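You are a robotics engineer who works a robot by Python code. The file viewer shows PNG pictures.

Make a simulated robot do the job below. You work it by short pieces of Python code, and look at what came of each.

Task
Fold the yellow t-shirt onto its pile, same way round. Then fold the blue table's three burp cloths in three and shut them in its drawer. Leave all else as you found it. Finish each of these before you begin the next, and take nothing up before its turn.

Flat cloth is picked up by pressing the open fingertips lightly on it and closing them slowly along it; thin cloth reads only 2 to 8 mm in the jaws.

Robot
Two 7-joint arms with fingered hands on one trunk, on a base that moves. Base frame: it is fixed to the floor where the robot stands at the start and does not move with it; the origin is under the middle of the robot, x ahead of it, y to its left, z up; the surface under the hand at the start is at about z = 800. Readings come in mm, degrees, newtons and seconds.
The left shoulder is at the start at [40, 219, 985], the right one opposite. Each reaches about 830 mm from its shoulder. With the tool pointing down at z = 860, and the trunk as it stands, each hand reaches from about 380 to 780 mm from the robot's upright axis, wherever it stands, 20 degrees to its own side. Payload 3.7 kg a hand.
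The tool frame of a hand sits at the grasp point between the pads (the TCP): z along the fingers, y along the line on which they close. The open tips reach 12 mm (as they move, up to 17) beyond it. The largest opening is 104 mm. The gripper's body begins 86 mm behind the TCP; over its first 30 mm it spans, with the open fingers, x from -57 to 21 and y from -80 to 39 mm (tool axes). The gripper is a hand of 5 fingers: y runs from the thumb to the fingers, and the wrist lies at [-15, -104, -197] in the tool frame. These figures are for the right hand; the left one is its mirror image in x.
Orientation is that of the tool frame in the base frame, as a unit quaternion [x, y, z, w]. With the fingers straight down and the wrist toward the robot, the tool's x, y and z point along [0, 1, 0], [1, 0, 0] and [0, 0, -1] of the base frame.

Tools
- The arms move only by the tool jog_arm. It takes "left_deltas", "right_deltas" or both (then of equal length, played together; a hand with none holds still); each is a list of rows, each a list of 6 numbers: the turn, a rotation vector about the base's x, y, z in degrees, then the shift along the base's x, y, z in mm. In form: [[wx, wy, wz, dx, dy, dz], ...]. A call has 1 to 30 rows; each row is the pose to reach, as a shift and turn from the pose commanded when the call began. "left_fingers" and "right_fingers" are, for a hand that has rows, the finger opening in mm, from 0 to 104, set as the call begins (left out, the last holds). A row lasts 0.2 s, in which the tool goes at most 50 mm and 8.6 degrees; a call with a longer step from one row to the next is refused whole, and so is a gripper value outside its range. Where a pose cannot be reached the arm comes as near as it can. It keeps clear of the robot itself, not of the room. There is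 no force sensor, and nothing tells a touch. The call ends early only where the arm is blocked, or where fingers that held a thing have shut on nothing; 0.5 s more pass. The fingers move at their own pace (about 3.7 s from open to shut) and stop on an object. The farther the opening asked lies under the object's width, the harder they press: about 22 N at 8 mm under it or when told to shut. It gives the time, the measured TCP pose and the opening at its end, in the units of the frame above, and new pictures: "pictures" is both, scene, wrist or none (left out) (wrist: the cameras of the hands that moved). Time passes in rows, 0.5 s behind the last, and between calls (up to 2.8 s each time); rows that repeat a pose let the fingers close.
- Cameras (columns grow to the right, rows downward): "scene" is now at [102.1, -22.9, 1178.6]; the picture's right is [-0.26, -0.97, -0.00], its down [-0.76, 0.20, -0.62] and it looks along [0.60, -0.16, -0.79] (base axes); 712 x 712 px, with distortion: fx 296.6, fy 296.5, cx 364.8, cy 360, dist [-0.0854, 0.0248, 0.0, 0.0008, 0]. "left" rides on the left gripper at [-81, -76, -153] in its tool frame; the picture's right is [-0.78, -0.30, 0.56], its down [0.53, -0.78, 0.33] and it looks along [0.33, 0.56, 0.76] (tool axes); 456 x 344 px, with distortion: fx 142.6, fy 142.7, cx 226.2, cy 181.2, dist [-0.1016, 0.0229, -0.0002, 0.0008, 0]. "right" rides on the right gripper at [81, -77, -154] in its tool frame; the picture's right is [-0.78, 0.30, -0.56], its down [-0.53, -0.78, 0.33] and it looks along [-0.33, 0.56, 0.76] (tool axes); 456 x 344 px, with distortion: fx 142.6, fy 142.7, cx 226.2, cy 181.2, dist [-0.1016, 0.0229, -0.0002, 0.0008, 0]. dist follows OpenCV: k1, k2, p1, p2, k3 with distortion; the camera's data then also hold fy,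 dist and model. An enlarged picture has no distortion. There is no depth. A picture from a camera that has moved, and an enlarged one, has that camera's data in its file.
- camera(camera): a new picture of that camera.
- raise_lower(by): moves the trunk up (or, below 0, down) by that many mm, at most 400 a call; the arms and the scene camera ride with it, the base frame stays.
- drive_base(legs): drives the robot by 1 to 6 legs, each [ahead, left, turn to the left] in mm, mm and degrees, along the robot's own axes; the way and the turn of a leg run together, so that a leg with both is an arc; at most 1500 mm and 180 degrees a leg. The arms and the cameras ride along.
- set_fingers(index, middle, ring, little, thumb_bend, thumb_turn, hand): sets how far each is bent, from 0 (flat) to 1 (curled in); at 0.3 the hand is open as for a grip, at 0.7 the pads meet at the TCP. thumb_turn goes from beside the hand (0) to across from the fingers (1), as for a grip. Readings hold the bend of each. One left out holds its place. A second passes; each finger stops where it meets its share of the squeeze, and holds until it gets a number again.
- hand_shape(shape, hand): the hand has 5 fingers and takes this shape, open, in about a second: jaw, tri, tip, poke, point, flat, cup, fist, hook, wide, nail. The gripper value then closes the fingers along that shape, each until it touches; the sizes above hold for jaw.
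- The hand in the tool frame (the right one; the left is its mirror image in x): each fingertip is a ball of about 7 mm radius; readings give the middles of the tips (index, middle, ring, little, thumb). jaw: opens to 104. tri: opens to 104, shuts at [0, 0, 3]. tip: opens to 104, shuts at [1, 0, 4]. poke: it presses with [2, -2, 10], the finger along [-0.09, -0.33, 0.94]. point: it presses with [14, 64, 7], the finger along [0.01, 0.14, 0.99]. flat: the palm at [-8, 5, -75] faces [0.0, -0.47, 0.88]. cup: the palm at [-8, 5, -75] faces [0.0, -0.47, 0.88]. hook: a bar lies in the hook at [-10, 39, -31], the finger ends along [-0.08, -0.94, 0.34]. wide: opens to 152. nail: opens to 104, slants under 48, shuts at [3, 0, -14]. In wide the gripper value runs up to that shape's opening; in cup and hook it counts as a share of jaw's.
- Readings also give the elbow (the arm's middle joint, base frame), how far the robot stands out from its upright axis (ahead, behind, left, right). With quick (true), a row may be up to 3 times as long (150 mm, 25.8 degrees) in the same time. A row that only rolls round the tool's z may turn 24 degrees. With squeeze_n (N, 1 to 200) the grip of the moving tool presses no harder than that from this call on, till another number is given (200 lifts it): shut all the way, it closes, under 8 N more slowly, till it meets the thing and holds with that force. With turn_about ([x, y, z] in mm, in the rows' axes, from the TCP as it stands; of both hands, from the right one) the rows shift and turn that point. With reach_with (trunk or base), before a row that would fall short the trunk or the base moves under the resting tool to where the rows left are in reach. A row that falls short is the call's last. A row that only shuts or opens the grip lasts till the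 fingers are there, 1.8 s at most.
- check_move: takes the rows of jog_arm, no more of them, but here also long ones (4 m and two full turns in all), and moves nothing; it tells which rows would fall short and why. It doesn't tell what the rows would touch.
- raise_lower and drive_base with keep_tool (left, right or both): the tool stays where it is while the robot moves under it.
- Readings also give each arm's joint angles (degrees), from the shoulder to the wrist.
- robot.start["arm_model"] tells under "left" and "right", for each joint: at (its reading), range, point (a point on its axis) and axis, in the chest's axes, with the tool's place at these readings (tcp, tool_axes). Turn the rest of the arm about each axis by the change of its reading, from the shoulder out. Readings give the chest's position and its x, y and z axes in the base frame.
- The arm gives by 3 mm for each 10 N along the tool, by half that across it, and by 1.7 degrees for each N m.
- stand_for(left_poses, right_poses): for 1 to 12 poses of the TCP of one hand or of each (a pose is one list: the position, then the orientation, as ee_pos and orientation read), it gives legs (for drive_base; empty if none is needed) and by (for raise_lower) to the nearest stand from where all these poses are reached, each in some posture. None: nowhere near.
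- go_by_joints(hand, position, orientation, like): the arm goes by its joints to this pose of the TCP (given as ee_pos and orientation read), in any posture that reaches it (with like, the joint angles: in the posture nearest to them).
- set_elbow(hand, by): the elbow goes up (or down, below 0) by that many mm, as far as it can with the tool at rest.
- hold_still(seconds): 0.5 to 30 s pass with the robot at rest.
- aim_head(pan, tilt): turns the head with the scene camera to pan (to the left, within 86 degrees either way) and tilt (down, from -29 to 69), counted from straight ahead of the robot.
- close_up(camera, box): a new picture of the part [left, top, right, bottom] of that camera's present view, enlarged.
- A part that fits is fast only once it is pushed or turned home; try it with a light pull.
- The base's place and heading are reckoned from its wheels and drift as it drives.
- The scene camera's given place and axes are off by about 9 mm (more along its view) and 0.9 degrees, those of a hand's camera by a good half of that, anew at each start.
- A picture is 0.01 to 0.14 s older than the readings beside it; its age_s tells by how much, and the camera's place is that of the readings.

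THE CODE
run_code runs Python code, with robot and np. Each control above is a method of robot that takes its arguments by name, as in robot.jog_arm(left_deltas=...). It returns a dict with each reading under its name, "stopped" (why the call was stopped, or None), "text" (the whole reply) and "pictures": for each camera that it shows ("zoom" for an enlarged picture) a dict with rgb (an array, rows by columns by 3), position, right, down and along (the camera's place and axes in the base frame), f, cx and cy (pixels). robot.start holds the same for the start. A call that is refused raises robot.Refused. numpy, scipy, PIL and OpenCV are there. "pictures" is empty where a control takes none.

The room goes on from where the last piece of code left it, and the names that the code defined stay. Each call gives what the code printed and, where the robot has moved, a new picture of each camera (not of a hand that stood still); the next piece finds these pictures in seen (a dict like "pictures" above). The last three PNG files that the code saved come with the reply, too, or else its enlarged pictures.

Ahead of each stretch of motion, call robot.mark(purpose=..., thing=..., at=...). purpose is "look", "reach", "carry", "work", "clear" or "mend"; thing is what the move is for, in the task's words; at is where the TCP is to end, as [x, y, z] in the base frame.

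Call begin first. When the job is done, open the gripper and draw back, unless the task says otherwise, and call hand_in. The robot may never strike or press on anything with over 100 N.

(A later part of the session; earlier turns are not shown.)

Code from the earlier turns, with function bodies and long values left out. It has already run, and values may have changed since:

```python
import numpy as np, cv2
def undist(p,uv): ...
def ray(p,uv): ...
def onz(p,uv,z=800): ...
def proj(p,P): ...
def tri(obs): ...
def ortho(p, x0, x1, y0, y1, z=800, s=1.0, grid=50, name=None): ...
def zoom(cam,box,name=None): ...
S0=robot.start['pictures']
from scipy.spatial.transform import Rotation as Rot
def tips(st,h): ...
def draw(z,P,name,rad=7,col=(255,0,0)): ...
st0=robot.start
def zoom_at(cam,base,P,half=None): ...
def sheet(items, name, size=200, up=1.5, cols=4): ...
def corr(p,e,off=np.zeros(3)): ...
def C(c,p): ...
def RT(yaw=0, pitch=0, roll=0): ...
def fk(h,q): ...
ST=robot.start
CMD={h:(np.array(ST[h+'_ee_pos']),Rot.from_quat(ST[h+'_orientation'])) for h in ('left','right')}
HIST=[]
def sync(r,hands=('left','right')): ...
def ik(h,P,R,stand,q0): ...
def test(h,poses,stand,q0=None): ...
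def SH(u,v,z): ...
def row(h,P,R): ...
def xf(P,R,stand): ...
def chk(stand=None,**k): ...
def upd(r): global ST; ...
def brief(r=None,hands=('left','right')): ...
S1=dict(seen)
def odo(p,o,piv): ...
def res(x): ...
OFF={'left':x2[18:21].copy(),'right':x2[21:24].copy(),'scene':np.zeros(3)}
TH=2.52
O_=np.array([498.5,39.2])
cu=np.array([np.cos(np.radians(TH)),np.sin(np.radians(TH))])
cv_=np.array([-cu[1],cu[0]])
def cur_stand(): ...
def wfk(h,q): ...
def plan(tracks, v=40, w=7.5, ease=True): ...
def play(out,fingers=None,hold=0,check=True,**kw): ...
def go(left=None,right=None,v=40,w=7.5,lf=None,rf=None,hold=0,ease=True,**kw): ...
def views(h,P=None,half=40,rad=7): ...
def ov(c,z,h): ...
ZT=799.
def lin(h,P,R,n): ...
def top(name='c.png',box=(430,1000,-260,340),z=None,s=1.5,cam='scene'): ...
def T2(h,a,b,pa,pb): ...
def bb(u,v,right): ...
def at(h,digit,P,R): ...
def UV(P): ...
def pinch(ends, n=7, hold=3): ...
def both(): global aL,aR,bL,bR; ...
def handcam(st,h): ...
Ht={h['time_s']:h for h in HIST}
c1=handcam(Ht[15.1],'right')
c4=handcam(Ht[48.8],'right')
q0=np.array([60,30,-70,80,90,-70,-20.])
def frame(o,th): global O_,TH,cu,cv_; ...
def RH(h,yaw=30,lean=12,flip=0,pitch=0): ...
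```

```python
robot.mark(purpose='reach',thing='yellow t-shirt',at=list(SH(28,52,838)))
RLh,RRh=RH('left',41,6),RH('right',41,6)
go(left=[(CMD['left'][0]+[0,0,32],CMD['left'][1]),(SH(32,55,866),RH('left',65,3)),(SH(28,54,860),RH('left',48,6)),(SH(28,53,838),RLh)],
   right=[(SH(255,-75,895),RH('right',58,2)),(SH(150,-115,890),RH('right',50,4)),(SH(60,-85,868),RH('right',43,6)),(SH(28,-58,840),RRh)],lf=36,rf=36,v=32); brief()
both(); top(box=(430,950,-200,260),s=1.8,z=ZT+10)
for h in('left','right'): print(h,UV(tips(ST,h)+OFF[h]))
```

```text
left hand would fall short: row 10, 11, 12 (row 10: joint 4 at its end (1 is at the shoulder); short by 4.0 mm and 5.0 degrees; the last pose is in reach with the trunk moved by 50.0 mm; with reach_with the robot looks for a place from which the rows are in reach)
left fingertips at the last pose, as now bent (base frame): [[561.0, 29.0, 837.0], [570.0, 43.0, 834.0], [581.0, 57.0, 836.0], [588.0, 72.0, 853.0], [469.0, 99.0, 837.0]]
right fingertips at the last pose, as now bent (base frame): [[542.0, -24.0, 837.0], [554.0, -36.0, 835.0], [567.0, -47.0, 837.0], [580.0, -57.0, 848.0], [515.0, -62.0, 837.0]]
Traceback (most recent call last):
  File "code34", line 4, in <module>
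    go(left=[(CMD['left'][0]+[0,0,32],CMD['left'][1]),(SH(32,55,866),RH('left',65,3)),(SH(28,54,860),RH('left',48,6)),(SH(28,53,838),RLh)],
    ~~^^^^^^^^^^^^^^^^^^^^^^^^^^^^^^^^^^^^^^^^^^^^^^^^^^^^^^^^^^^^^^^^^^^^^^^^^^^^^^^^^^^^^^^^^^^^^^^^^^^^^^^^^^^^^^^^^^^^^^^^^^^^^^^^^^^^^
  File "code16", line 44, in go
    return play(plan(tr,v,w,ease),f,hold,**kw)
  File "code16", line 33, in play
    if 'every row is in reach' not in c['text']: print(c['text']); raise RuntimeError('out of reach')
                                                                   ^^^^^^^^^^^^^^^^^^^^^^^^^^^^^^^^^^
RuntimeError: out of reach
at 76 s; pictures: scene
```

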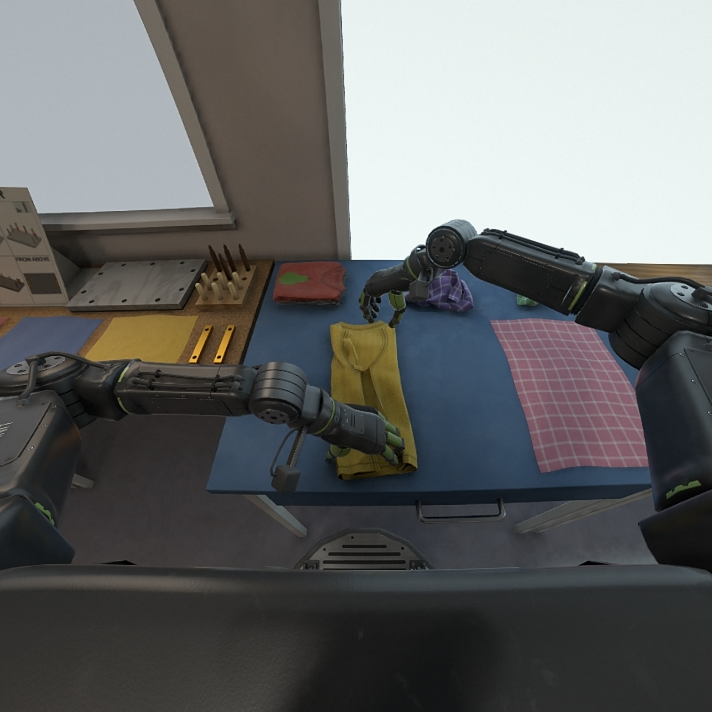

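```python
RLh,RRh=RH('left',45,4),RH('right',42,6)
go(left=[(CMD['left'][0]+[2,0,32],CMD['left'][1]),(SH(42,52,864),RH('left',68,2)),(SH(42,53,858),RH('left',52,4)),(SH(30,53,836),RLh)],
   right=[(SH(255,-75,895),RH('right',58,2)),(SH(150,-115,890),RH('right',50,4)),(SH(60,-85,868),RH('right',43,6)),(SH(29,-59,840),RRh)],lf=36,rf=36,v=32); brief()
both(); top(box=(430,950,-200,260),s=1.8,z=ZT+10)
for h in('left','right'): print(h,UV(tips(ST,h)+OFF[h]))
```

```text
t 78.3 base [239.7, 26.4, 2.2] chest [239.5, 22.2, 1132.9]
left [519.8  66.4 837.3] d [-1.   0.3  1.3] w 36.8 q [ 58.  41. -87. 144.  31. -76.  62.] elb [ 475.  446. 1001.]
right [532.6 -46.1 840.3] d [ 0.1 -0.8  0.3] w 34.6 q [ 69.  56. -95. 144.  40. -57.  53.] elb [ 478. -439. 1063.]
left [[ 41.4  29.3 834.1]
 [ 53.6  41.8 832.6]
 [ 66.3  52.6 834.3]
 [ 77.4  63.1 846.1]
 [  8.9  70.9 834. ]]
right [[ 42.9 -33.8 837.5]
 [ 55.7 -45.9 834.8]
 [ 66.9 -58.  836.8]
 [ 79.7 -68.9 847.6]
 [  9.9 -72.1 837.5]]
at 78 s; pictures: scene, right, left, a.png, b.png, c.png
```

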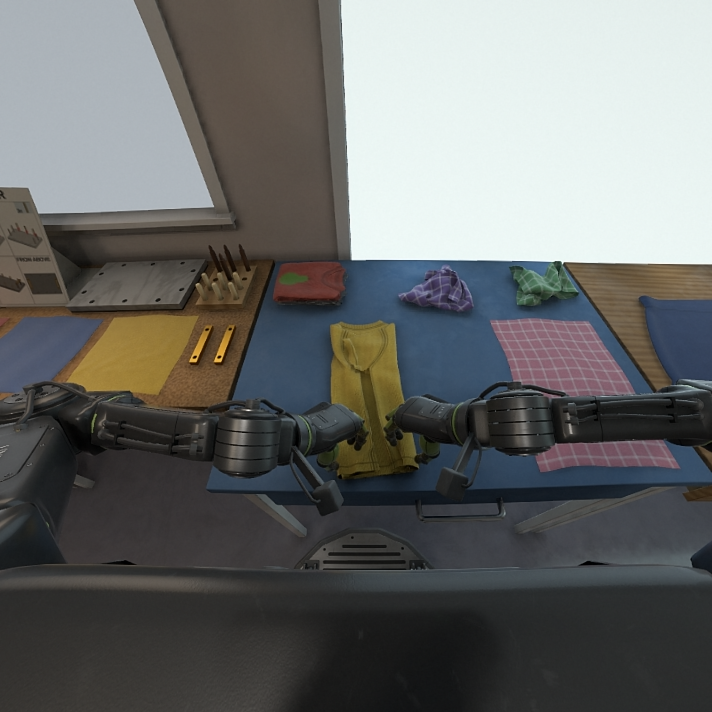

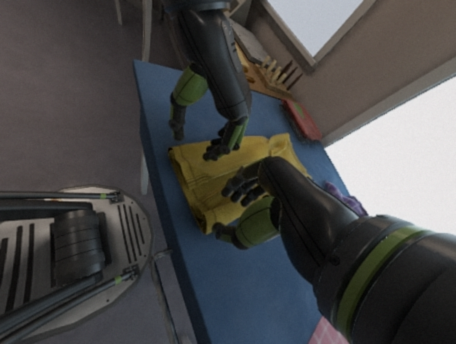

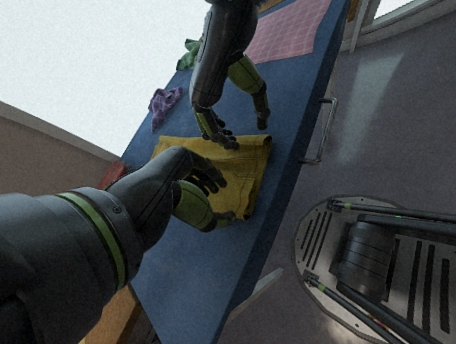

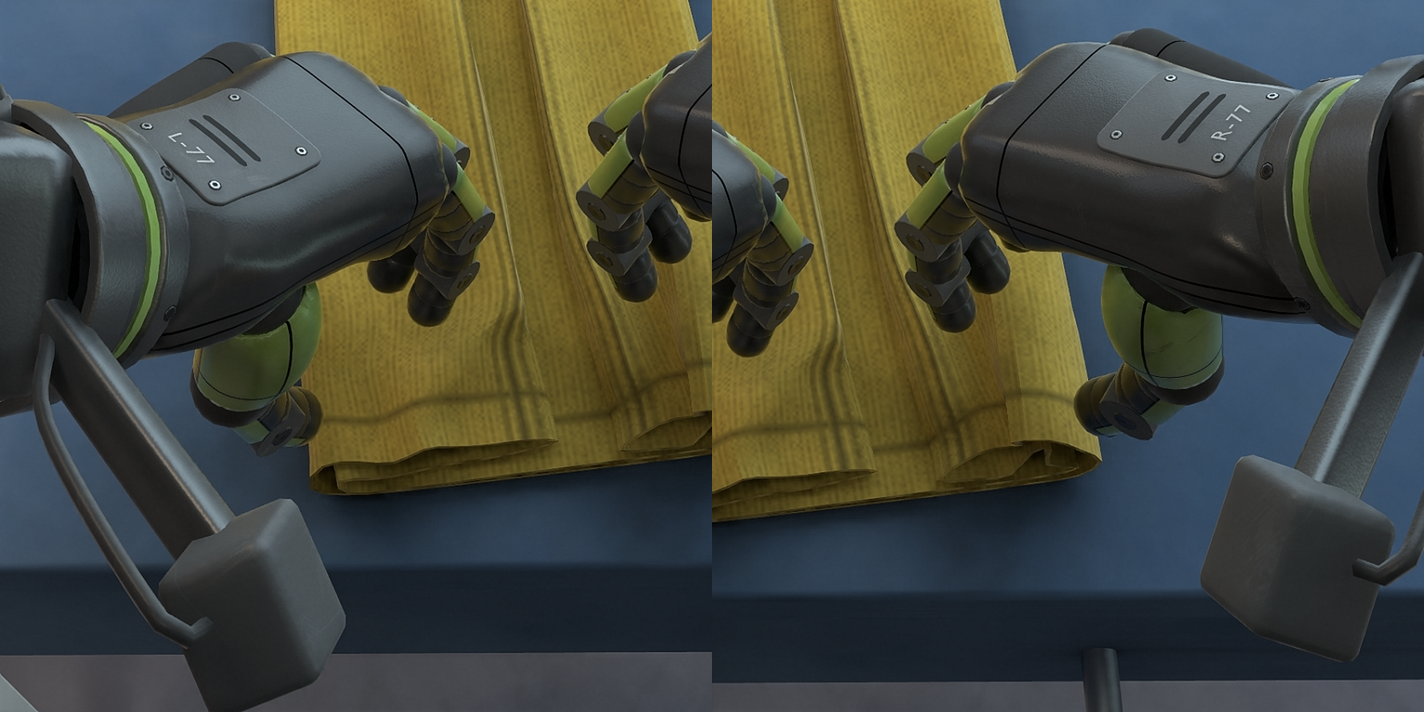

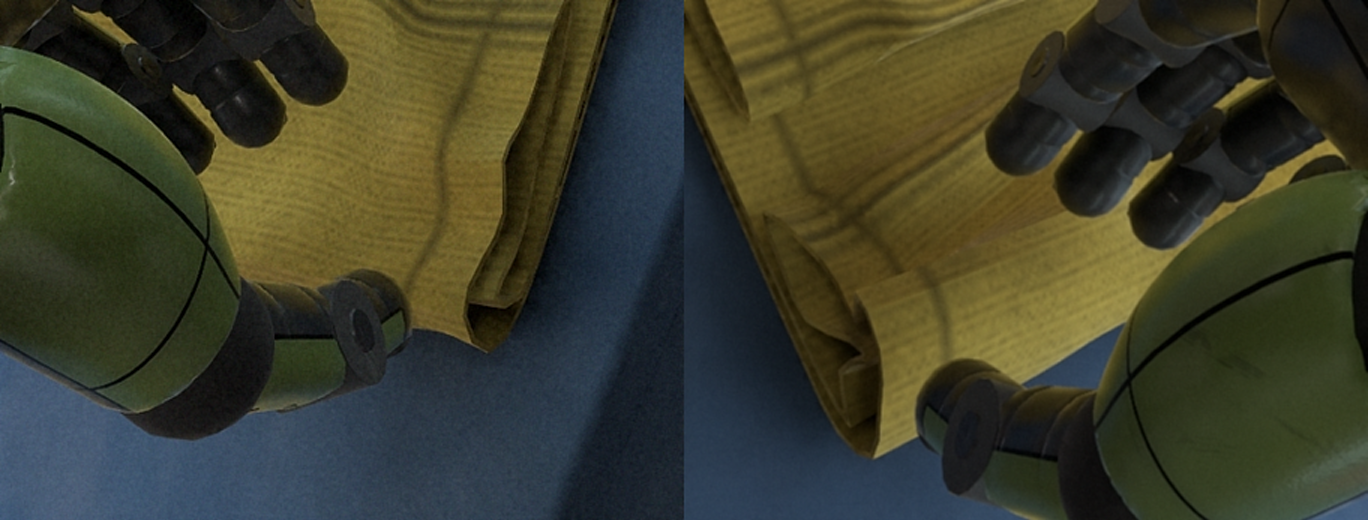

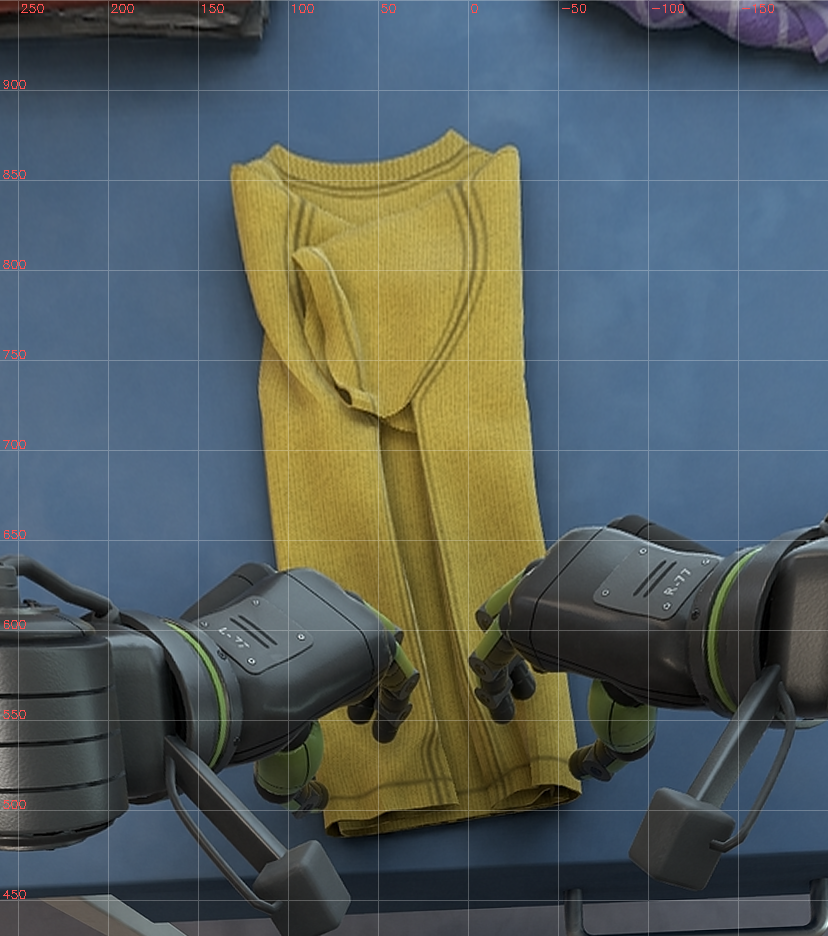

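```python
go(left=[(SH(29,48,826),RLh),(SH(29,48,812),RLh)],right=[(SH(29,-54,828),RRh),(SH(29,-54,811),RRh)],v=7); brief()
robot.mark(purpose='work',thing='yellow t-shirt',at=list(SH(327,48,848)))
pinch({'left':(SH(40,47,811.5),RLh),'right':(SH(40,-53,810.5),RRh)}); brief()
go(left=[(SH(52,47,845),RLh),(SH(80,47,885),RH('left',44,4,-2))],right=[(SH(52,-53,844),RRh),(SH(80,-53,884),RH('right',42,6,-2))],v=16); brief()
both()
```

```text
t 79.8 base [239.7, 26.4, 2.2] chest [239.1, 22.0, 1133.1]
left [519.3  61.2 814.6] d [-1.1  0.2  2.6] w 37.0 q [ 55.  40. -89. 141.  26. -74.  61.] elb [469. 442. 987.]
right [531.3 -41.1 813. ] d [-0.6 -0.7  2. ] w 34.9 q [ 64.  54. -97. 141.  34. -56.  54.] elb [ 477. -434. 1045.]
t 82.2 base [239.7, 26.4, 2.2] chest [238.6, 22.4, 1133.1]
left [529.7  60.4 814.6] d [-1.7 -0.8  3.1] w 0.0 q [ 55.  40. -88. 140.  28. -73.  60.] elb [470. 442. 989.]
right [541.3 -38.2 813. ] d [-1.4 -0.1  2.5] w 0.0 q [ 65.  54. -96. 139.  36. -55.  52.] elb [ 482. -430. 1046.]
t 84.2 base [239.7, 26.4, 2.2] chest [239.9, 22.3, 1134.4]
left [570.   65.8 886.6] d [-1.2  0.   1.6] w 0.0 q [ 68.  40. -79. 137.  50. -74.  57.] elb [ 497.  444. 1042.]
right [582.1 -34.2 885.1] d [-0.4 -0.6  1.1] w 0.0 q [ 79.  53. -91. 136.  59. -56.  46.] elb [ 502. -425. 1096.]
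at 84 s; pictures: scene, right, left, a.png, b.png
```

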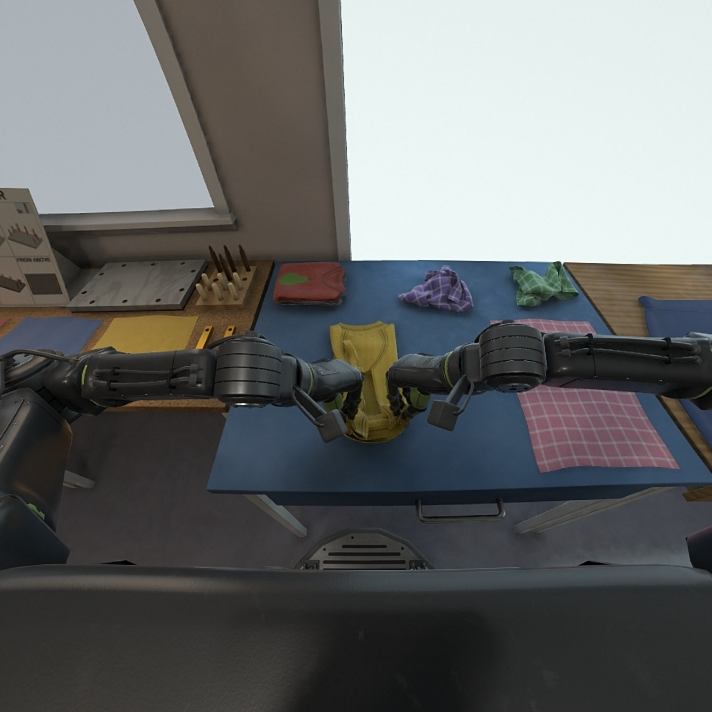

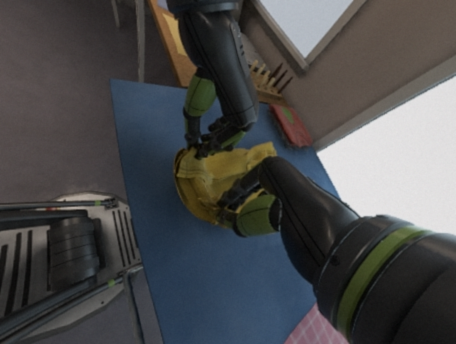

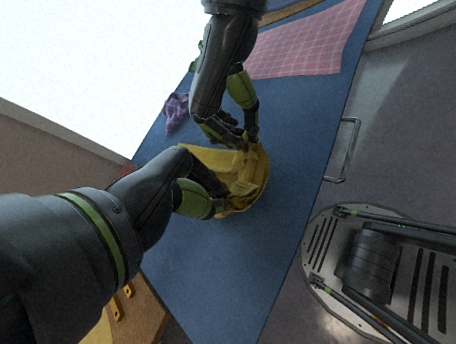

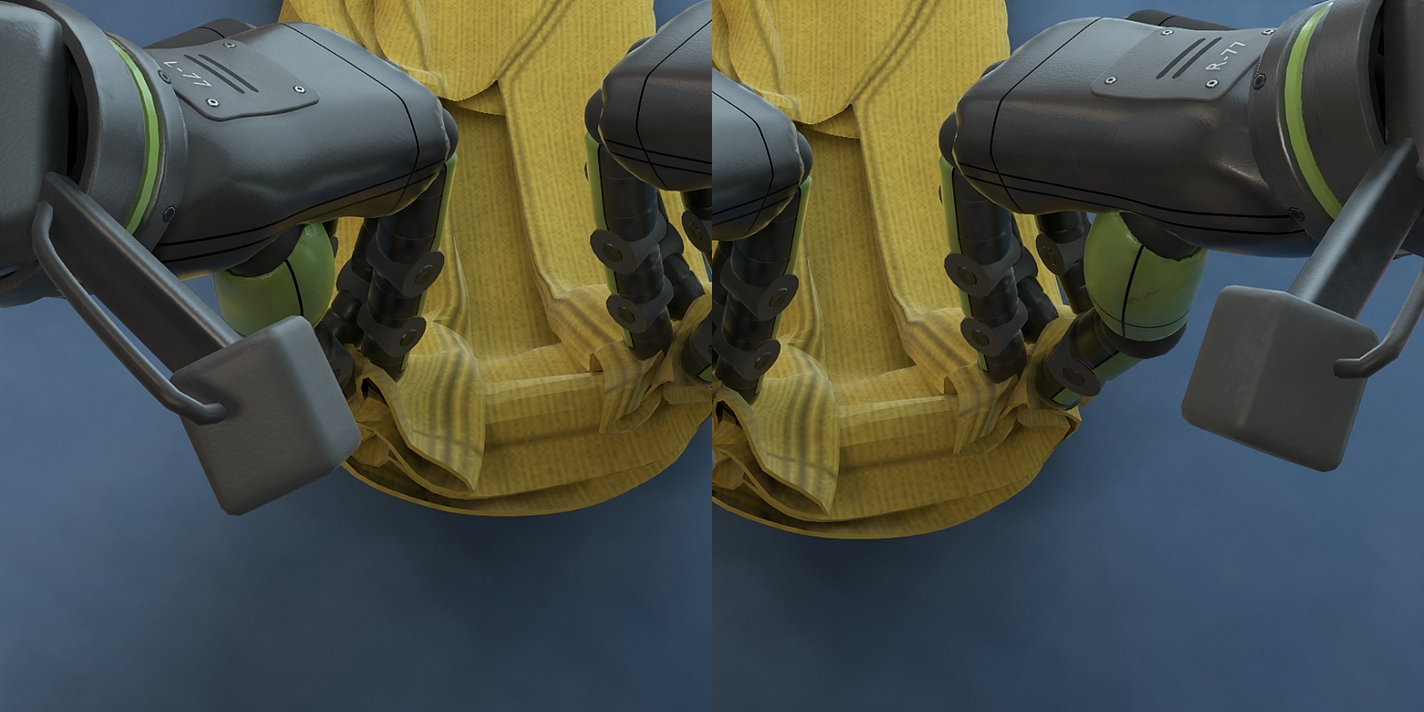

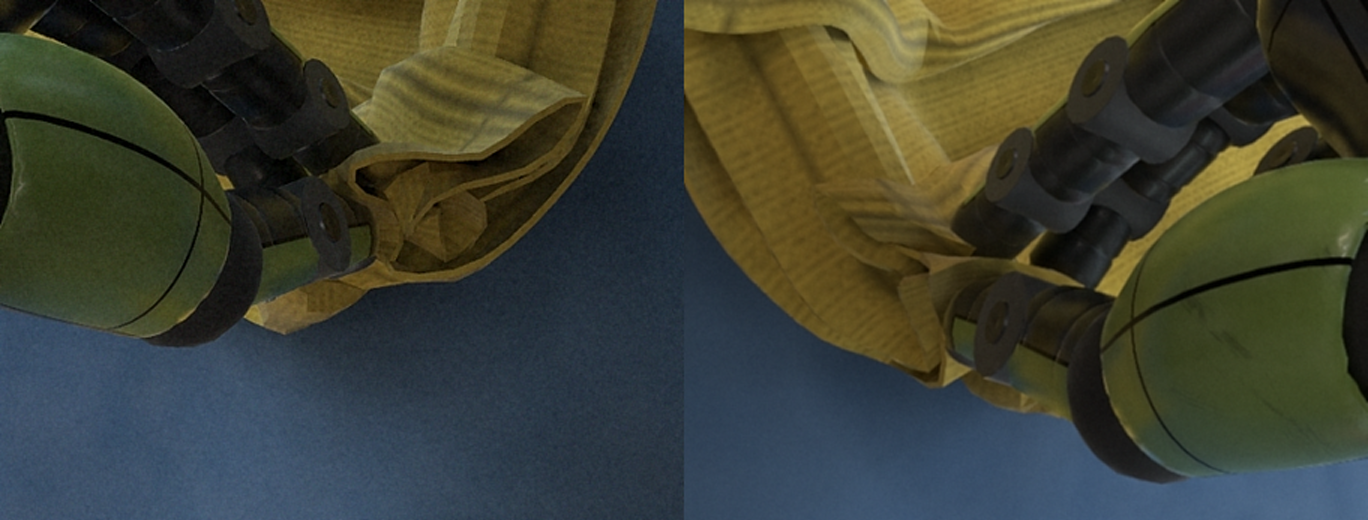

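```python
go(left=[(SH(130,55,918),RH('left',42,4,-6)),(SH(195,59,926),RH('left',38,5,-11)),(SH(270,60,902),RH('left',34,6,-18)),(SH(322,60,852),RH('left',32,6,-24))],
   right=[(SH(130,-61,917),RH('right',40,6,-6)),(SH(195,-65,925),RH('right',37,6,-11)),(SH(270,-66,901),RH('right',34,6,-18)),(SH(322,-66,851),RH('right',32,6,-24))],v=20); brief()
both(); top(box=(550,1000,-200,260),s=1.8,z=ZT+15)
```

```text
t 87.8 base [239.7, 26.4, 2.2] chest [242.0, 22.8, 1132.9]
left [808.4 107.1 852.6] d [-1.7  1.   0.6] w 0.0 q [ 74.  20. -72.  60.  84. -73.  14.] elb [ 559.  346. 1054.]
right [823.9 -19.4 850.5] d [-0.5 -0.3 -0.5] w 0.0 q [ 80.  17. -85.  51.  99. -69.   0.] elb [ 595. -257. 1084.]
at 88 s; pictures: scene, right, left, a.png, b.png, c.png
```

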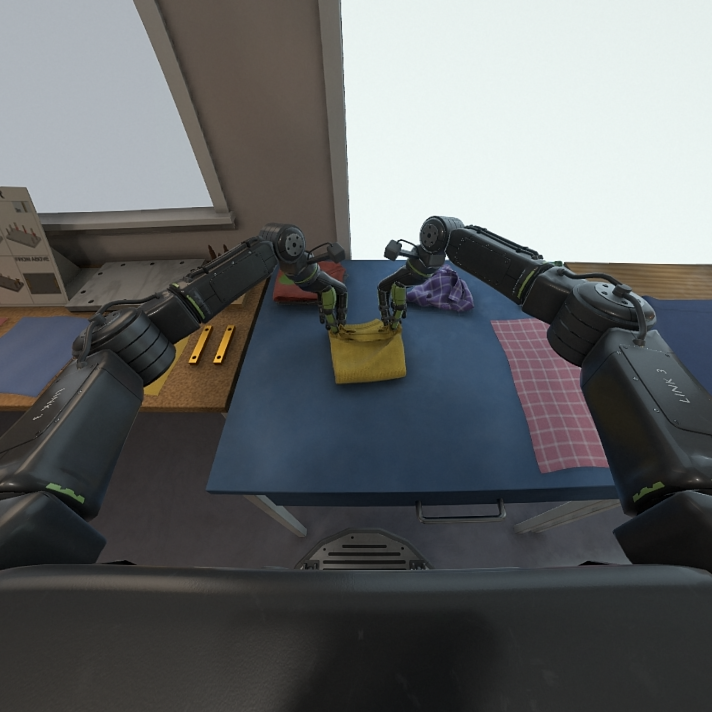

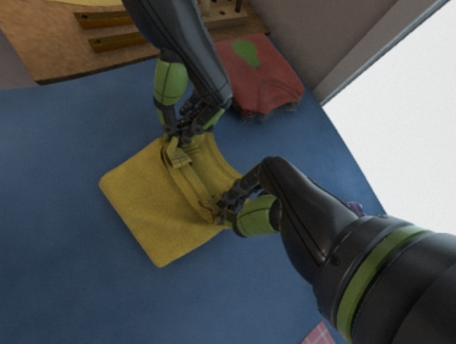

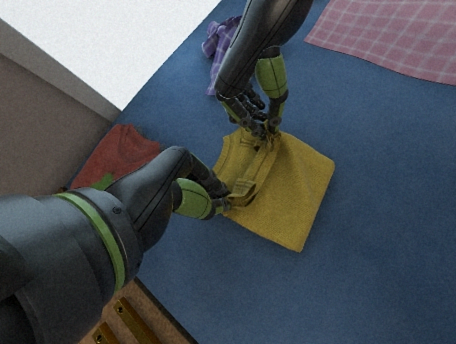

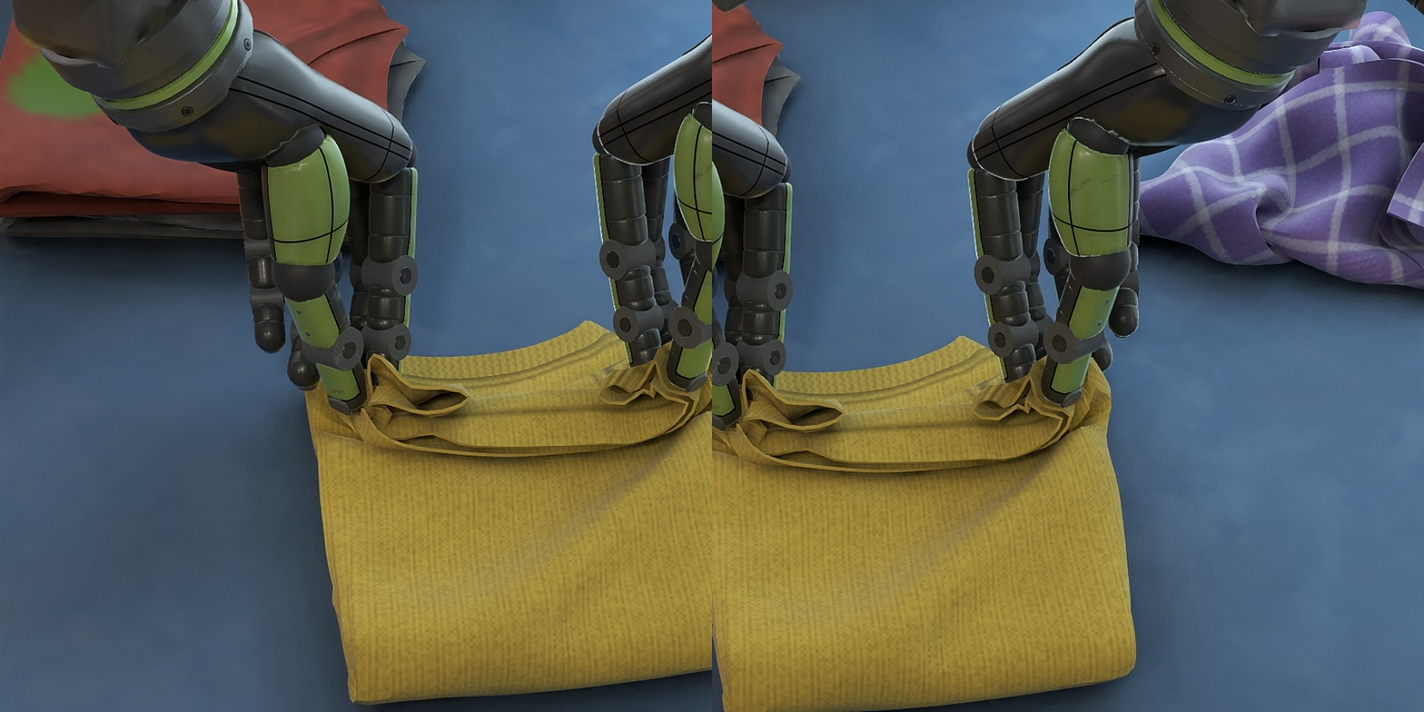

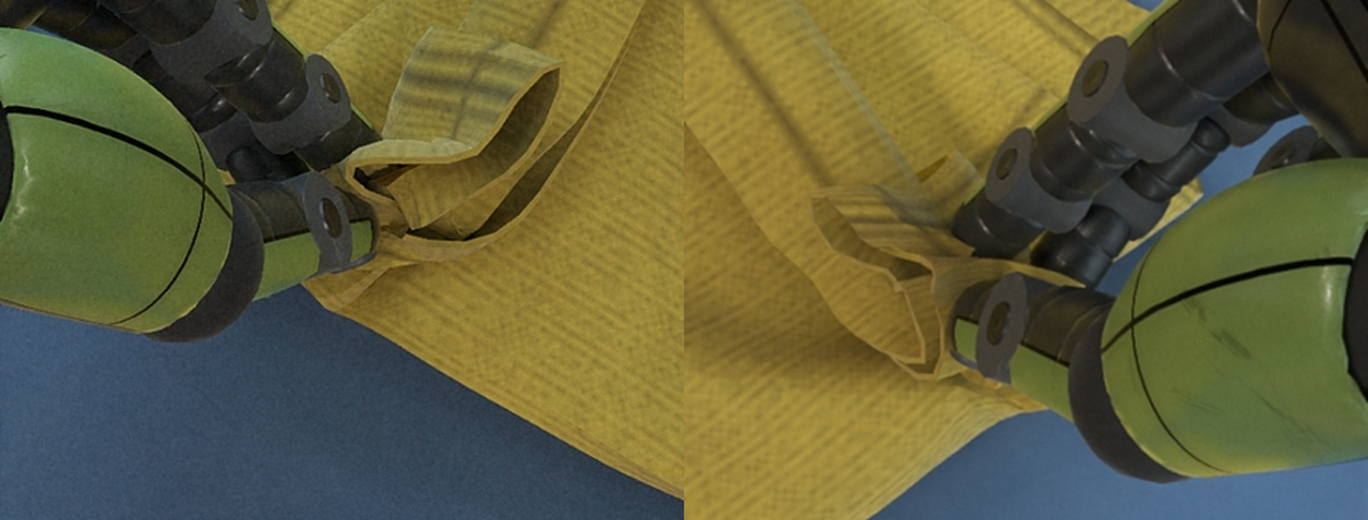

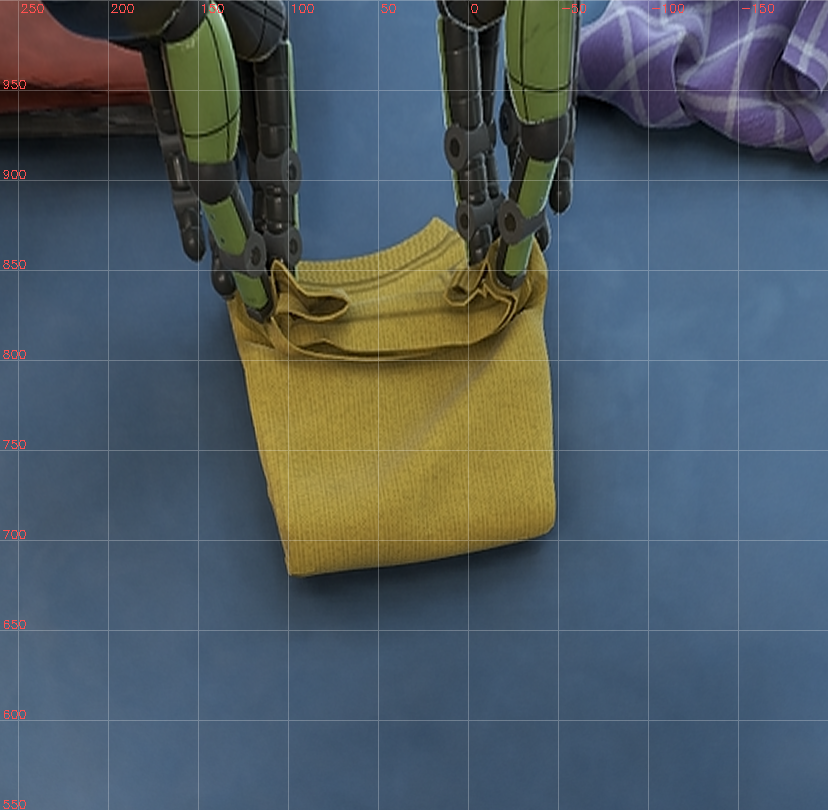

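```python
robot.mark(purpose='clear',thing='yellow t-shirt',at=list(SH(385,62,885)))
go(left=[(SH(323,61,843),RH('left',32,6,-24))],right=[(SH(320,-66,842),RH('right',32,6,-24))],v=6,check=False)
go(left=[(SH(334,60,843),RH('left',32,6,-20))],right=[(SH(331,-65,842),RH('right',32,6,-20))],v=2.5,lf=28,rf=28)
go(left=[(SH(362,58,840),RH('left',32,6,-8)),(SH(390,58,842),RH('left',32,6,-4)),(SH(392,66,890),RH('left',32,6,0))],
   right=[(SH(360,-63,839),RH('right',32,6,-8)),(SH(390,-63,841),RH('right',32,6,-4)),(SH(392,-66,890),RH('right',32,6,0))],v=[12,12,25]); brief()
both(); top(box=(550,1000,-200,260),s=1.8,z=ZT+20)
```

```text
t 93.5 base [239.7, 26.4, 2.2] chest [242.5, 22.7, 1133.5]
left [877.2 121.1 891.6] d [-1.8  1.1  1.6] w 28.6 q [ 76.  24. -74.  67.  70. -58.  16.] elb [ 555.  365. 1069.]
right [893.7 -11.6 890.5] d [-0.3 -0.4  0.5] w 29.4 q [ 83.  21. -86.  58.  89. -50.   1.] elb [ 593. -277. 1101.]
at 93 s; pictures: scene, right, left, a.png, b.png, c.png
```

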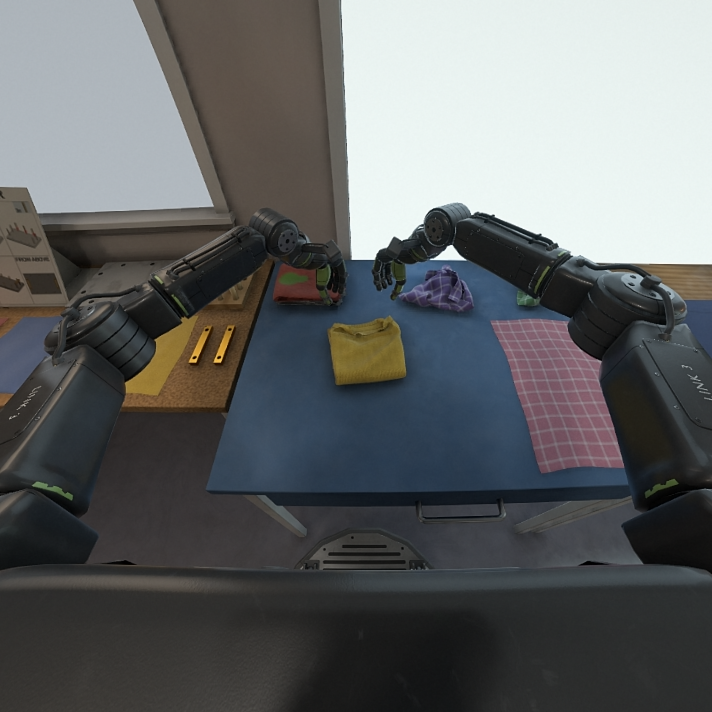

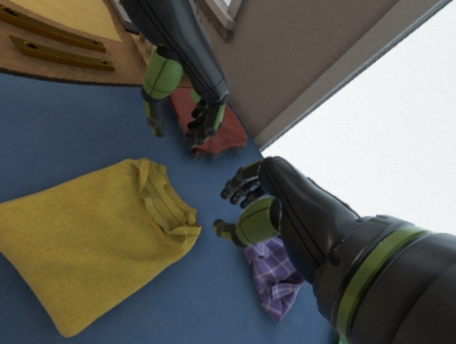

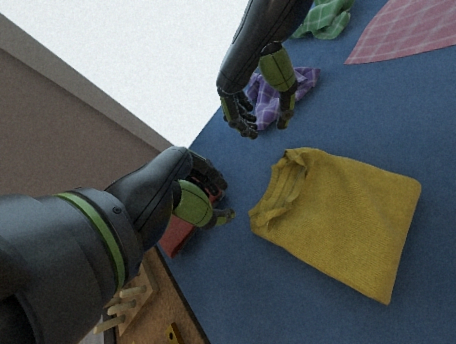

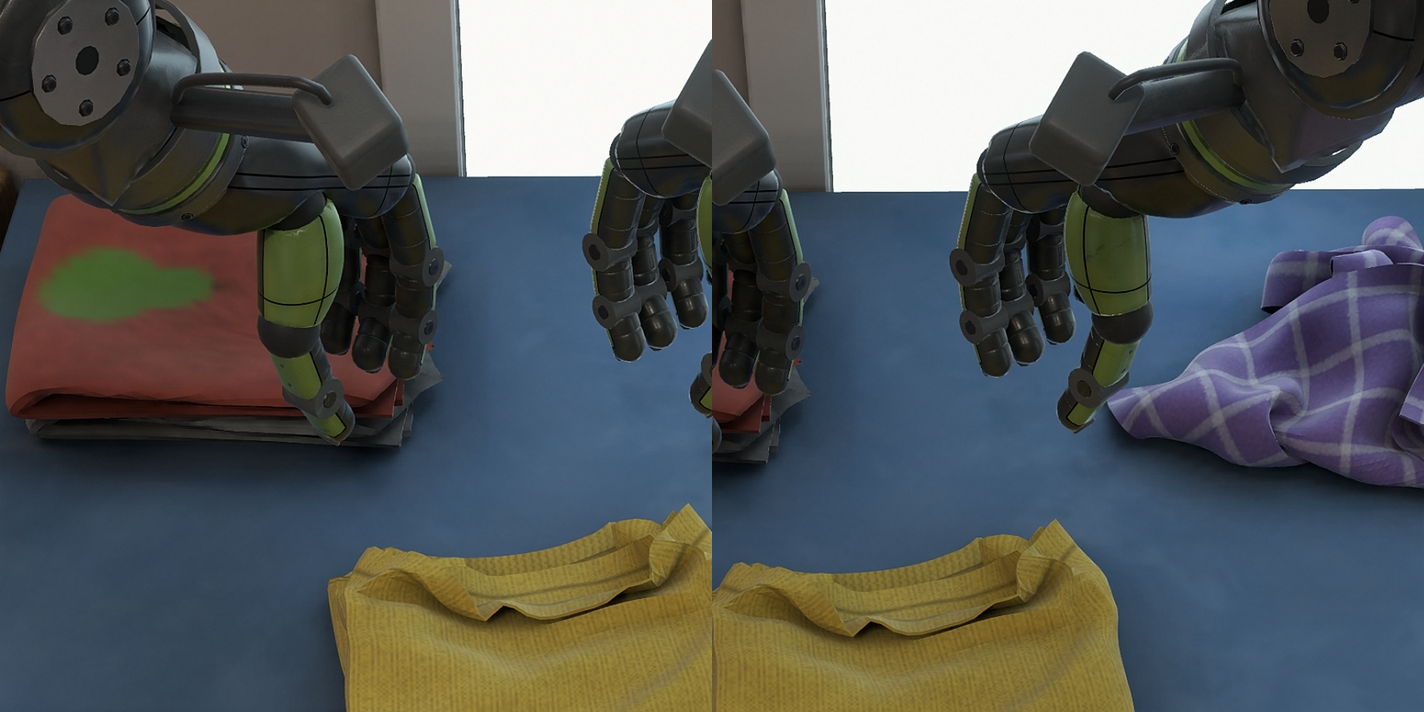

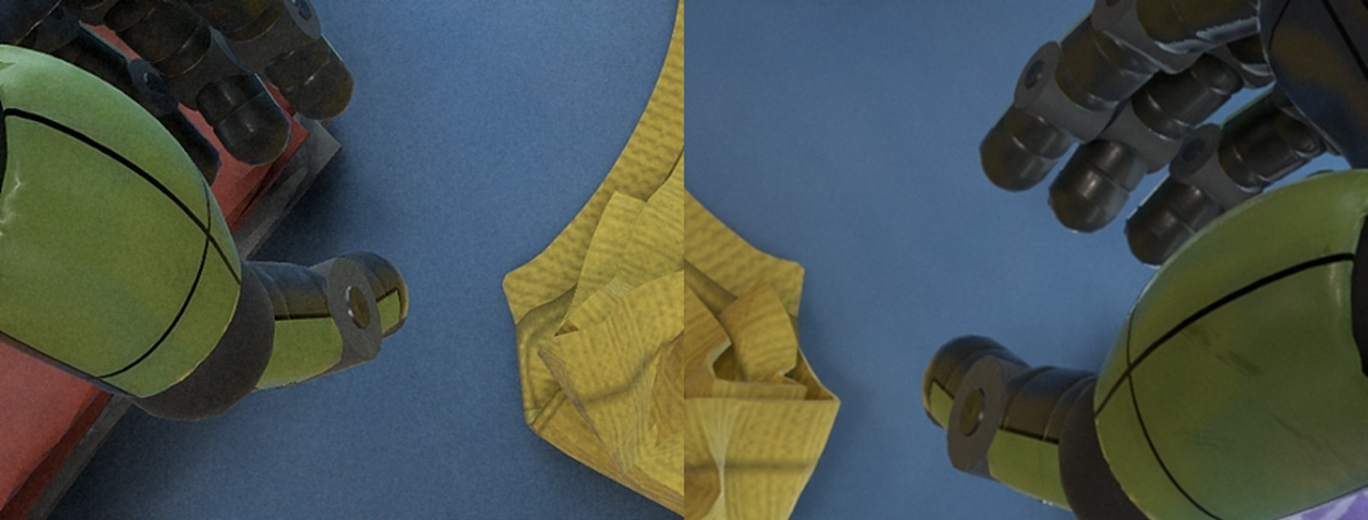

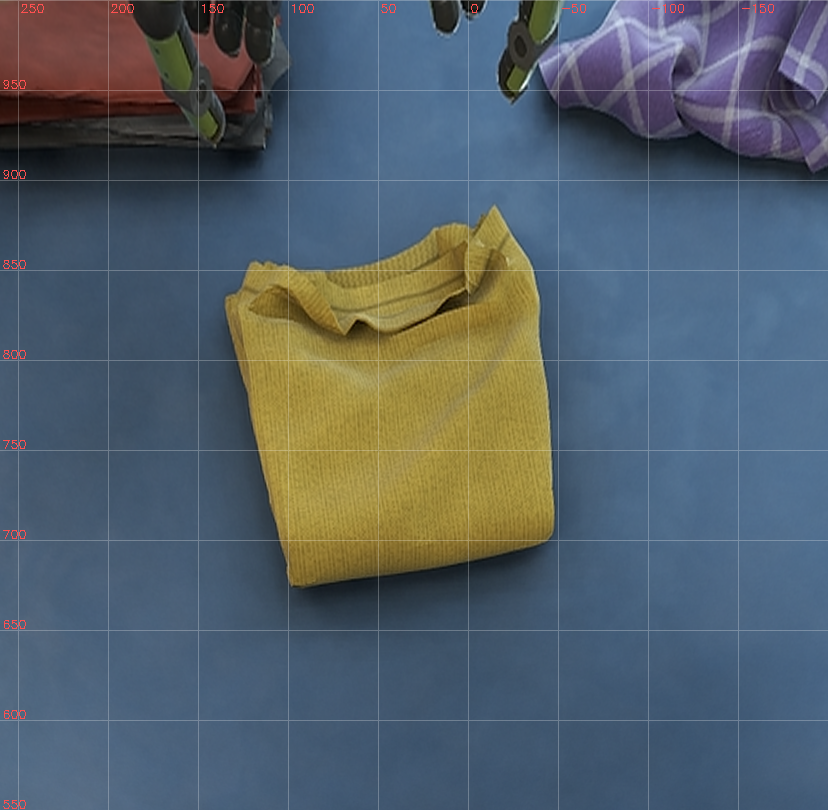

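```python
def cam(c): return robot.camera(camera=c)['pictures'][c]
s=cam('scene'); l=cam('left'); r_=cam('right')
it=[]
PP={'foldL':[675,98,815],'foldR':[700,-46,815]}
for k,P in PP.items():
    it+= [(k+' s',zoom_at('scene',s,P),P),(k+' l',zoom_at('left',l,P),P),(k+' r',zoom_at('right',r_,P),P)]
pk=sheet(it,'a.png',size=260,up=1.5,cols=3)
zf=zoom('scene',[270,490,350,570],'b.png')
ortho(C('scene',zoom_at('scene',S1['scene'],[1015,205,830]) if False else S1['scene']),880,1160,50,380,831,2.2,name='c.png')
q0=np.array([60,30,-70,80,90,-70,-20.])
for stand in [(262,25,55,150),(262,25,62,150)]:
    print(stand)
    test('right',[([695,30,815],RT(9,15)),([695,30,815],RT(9,32)),([850,50,1030],RT(40,10)),([1015,90,1040],RT(93,10,-10)),([1015,200,980],RT(93,0,-12)),([1015,285,855],RT(93,-12,-15)),([1015,325,860],RT(93,-5,-22))],stand,q0)
```

```text
(262, 25, 55, 150)
right [695  30 815] [  82.   65. -147.  144.    2. -107.  148.] err 38.9 elbow [ 775. -113. 1099.]
right [695  30 815] [ -17.   61.  -51.  144.  -47. -111.  106.] err 7.4 elbow [ 664. -254.  974.]
right [ 850   50 1030] [ 64. 115. -57. 129.  75. -52.  42.] err 0.0 elbow [ 645. -321. 1197.]
right [1015   90 1040] [ 67.  78. -41.  61. 107. -78. -60.] err 0.0 elbow [ 760. -180. 1119.]
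right [1015  200  980] [ 75.  62. -54.  56.  92. -73. -53.] err 0.0 elbow [ 778.  -92. 1106.]
right [1015  285  855] [ 74.  39. -57.  31.  77. -64. -58.] err 0.0 elbow [ 758.   32. 1074.]
right [1015  325  860] [ 69.  39. -52.  40.  72. -56. -55.] err 0.0 elbow [ 756.   23. 1055.]
(262, 25, 62, 150)
right [695  30 815] [  73.   73. -147.  144.   -7. -109.  151.] err 49.3 elbow [ 782.  -99. 1089.]
right [695  30 815] [ -28.   64.  -47.  144.  -49. -115.  115.] err 13.0 elbow [ 689. -227.  993.]
right [ 850   50 1030] [ 81. 125. -69. 131.  77. -56.  36.] err 0.0 elbow [ 635. -315. 1168.]
right [1015   90 1040] [ 81.  93. -65.  65. 119. -72. -63.] err 0.0 elbow [ 755. -188. 1143.]
right [1015  200  980] [ 74.  76. -59.  63.  99. -69. -52.] err 0.0 elbow [ 784. -103. 1119.]
right [1015  285  855] [ 69.  54. -60.  46.  82. -63. -51.] err 0.0 elbow [ 780.    9. 1072.]
right [1015  325  860] [ 63.  54. -53.  52.  76. -54. -48.] err 0.0 elbow [ 777.    5. 1056.]
at 93 s; pictures: a.png, b.png, c.png
```

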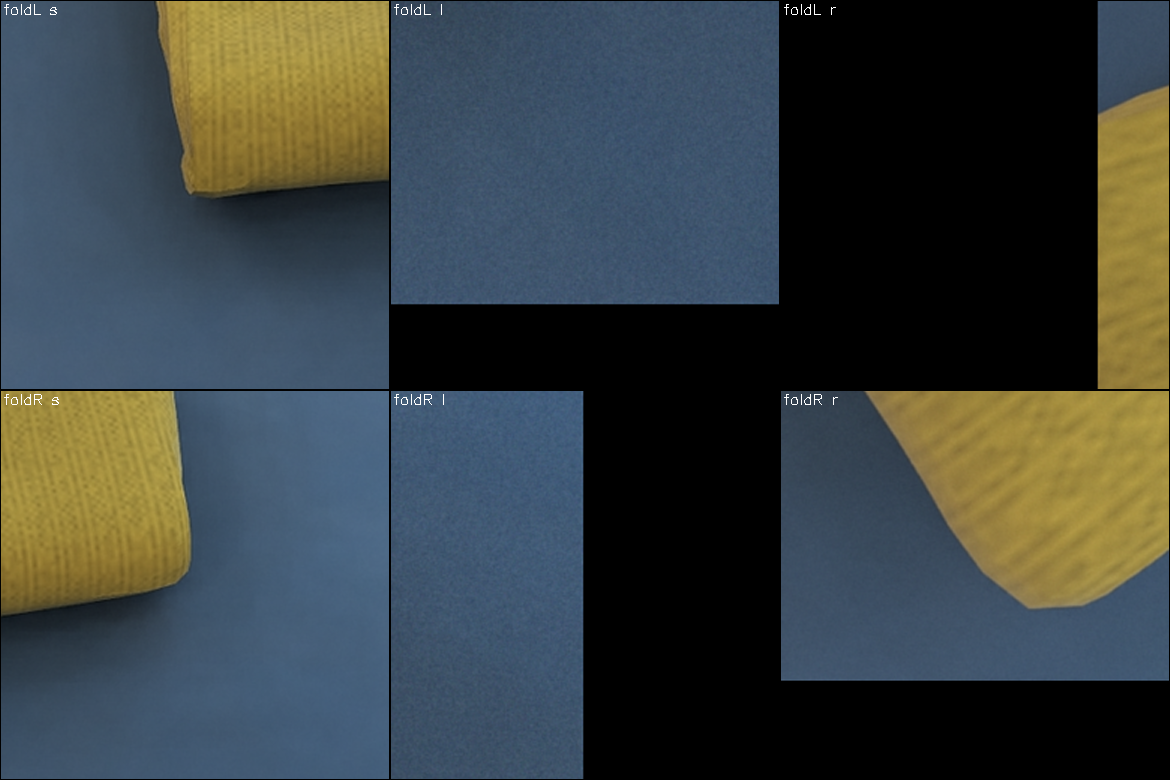

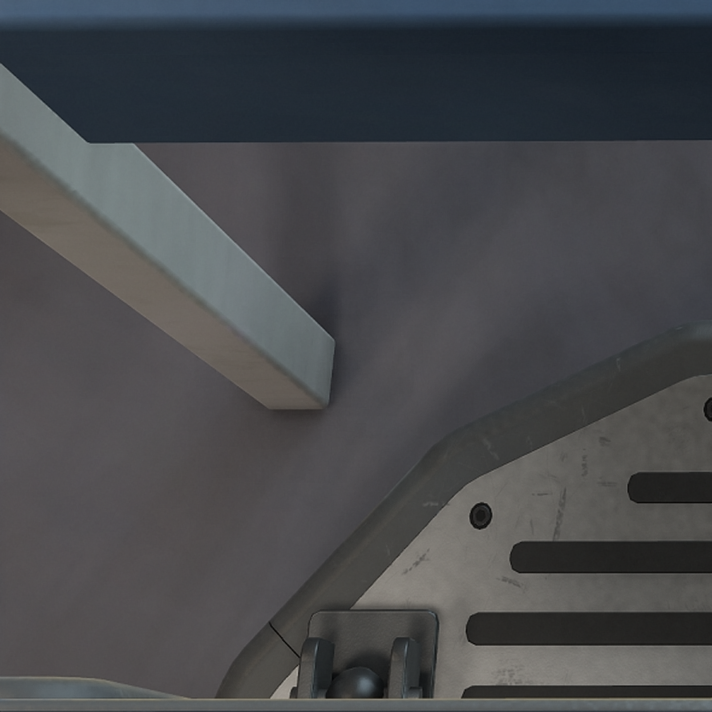

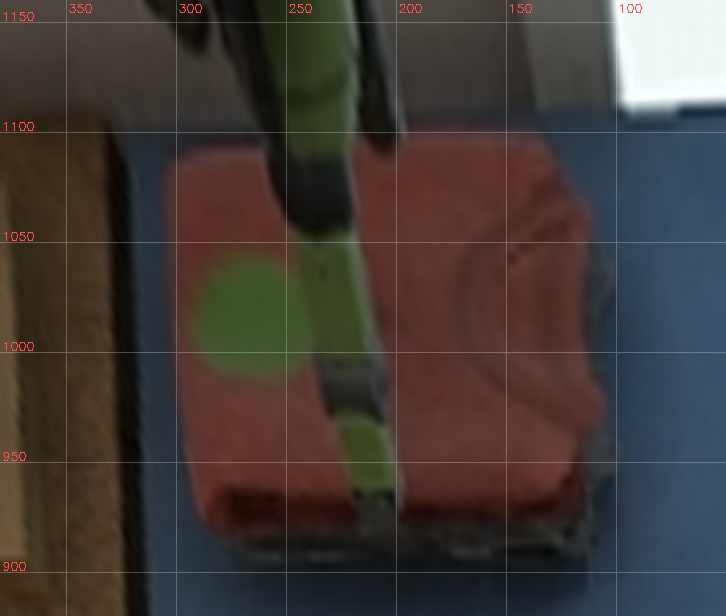

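```python
print('leg foot',onz(C('scene',zf),[(328,408),(335,345),(270,408)],0))
print(onz(C('scene',it[0][1]),[pk(0,190,195)[1]],808),onz(C('scene',it[3][1]),[pk(3,180,582)[1]],808))
frame([693,28],9)
robot.mark(purpose='reach',thing='yellow t-shirt',at=list(SH(18,-2,818)))
go(left=[(np.array([800,190,930]),RT(-25)),(np.array([680,290,950]),RT(-22)),(np.array([620,330,950]),RT(-20))],
   right=[(SH(120,-30,900),RT(28,4,2)),(SH(25,-6,875),RT(12,12)),(SH(14,-3,835),RT(9,14))],rf=44,v=32); brief()
both()
print(UV(tips(ST,'right')+OFF['right']))
```

```text
leg foot [[482.7 267.    0. ]
 [508.8 268.    0. ]
 [481.6 294.6   0. ]]
[[680.8  99.2 808. ]] [[707.3 -46.5 808. ]]
t 96.4 base [239.7, 26.4, 2.2] chest [239.4, 24.1, 1133.4]
left [618.4 331.4 951.7] d [-1.6  1.4  1.7] w 28.6 q [ 72.  87. -68. 131.  77. -60.  25.] elb [ 293.  560. 1130.]
right [706.4  26.7 834.9] d [-0.9 -0.5 -0.1] w 44.5 q [  75.   25. -101.  117.   18.  -83.   96.] elb [ 577. -300. 1055.]
[[ 43.8   7.3 837.8]
 [ 42.8 -10.1 837.6]
 [ 41.3 -26.4 842.9]
 [ 41.4 -41.1 854.4]
 [-14.    1.9 824.3]]
at 96 s; pictures: scene, right, left, a.png, b.png
```

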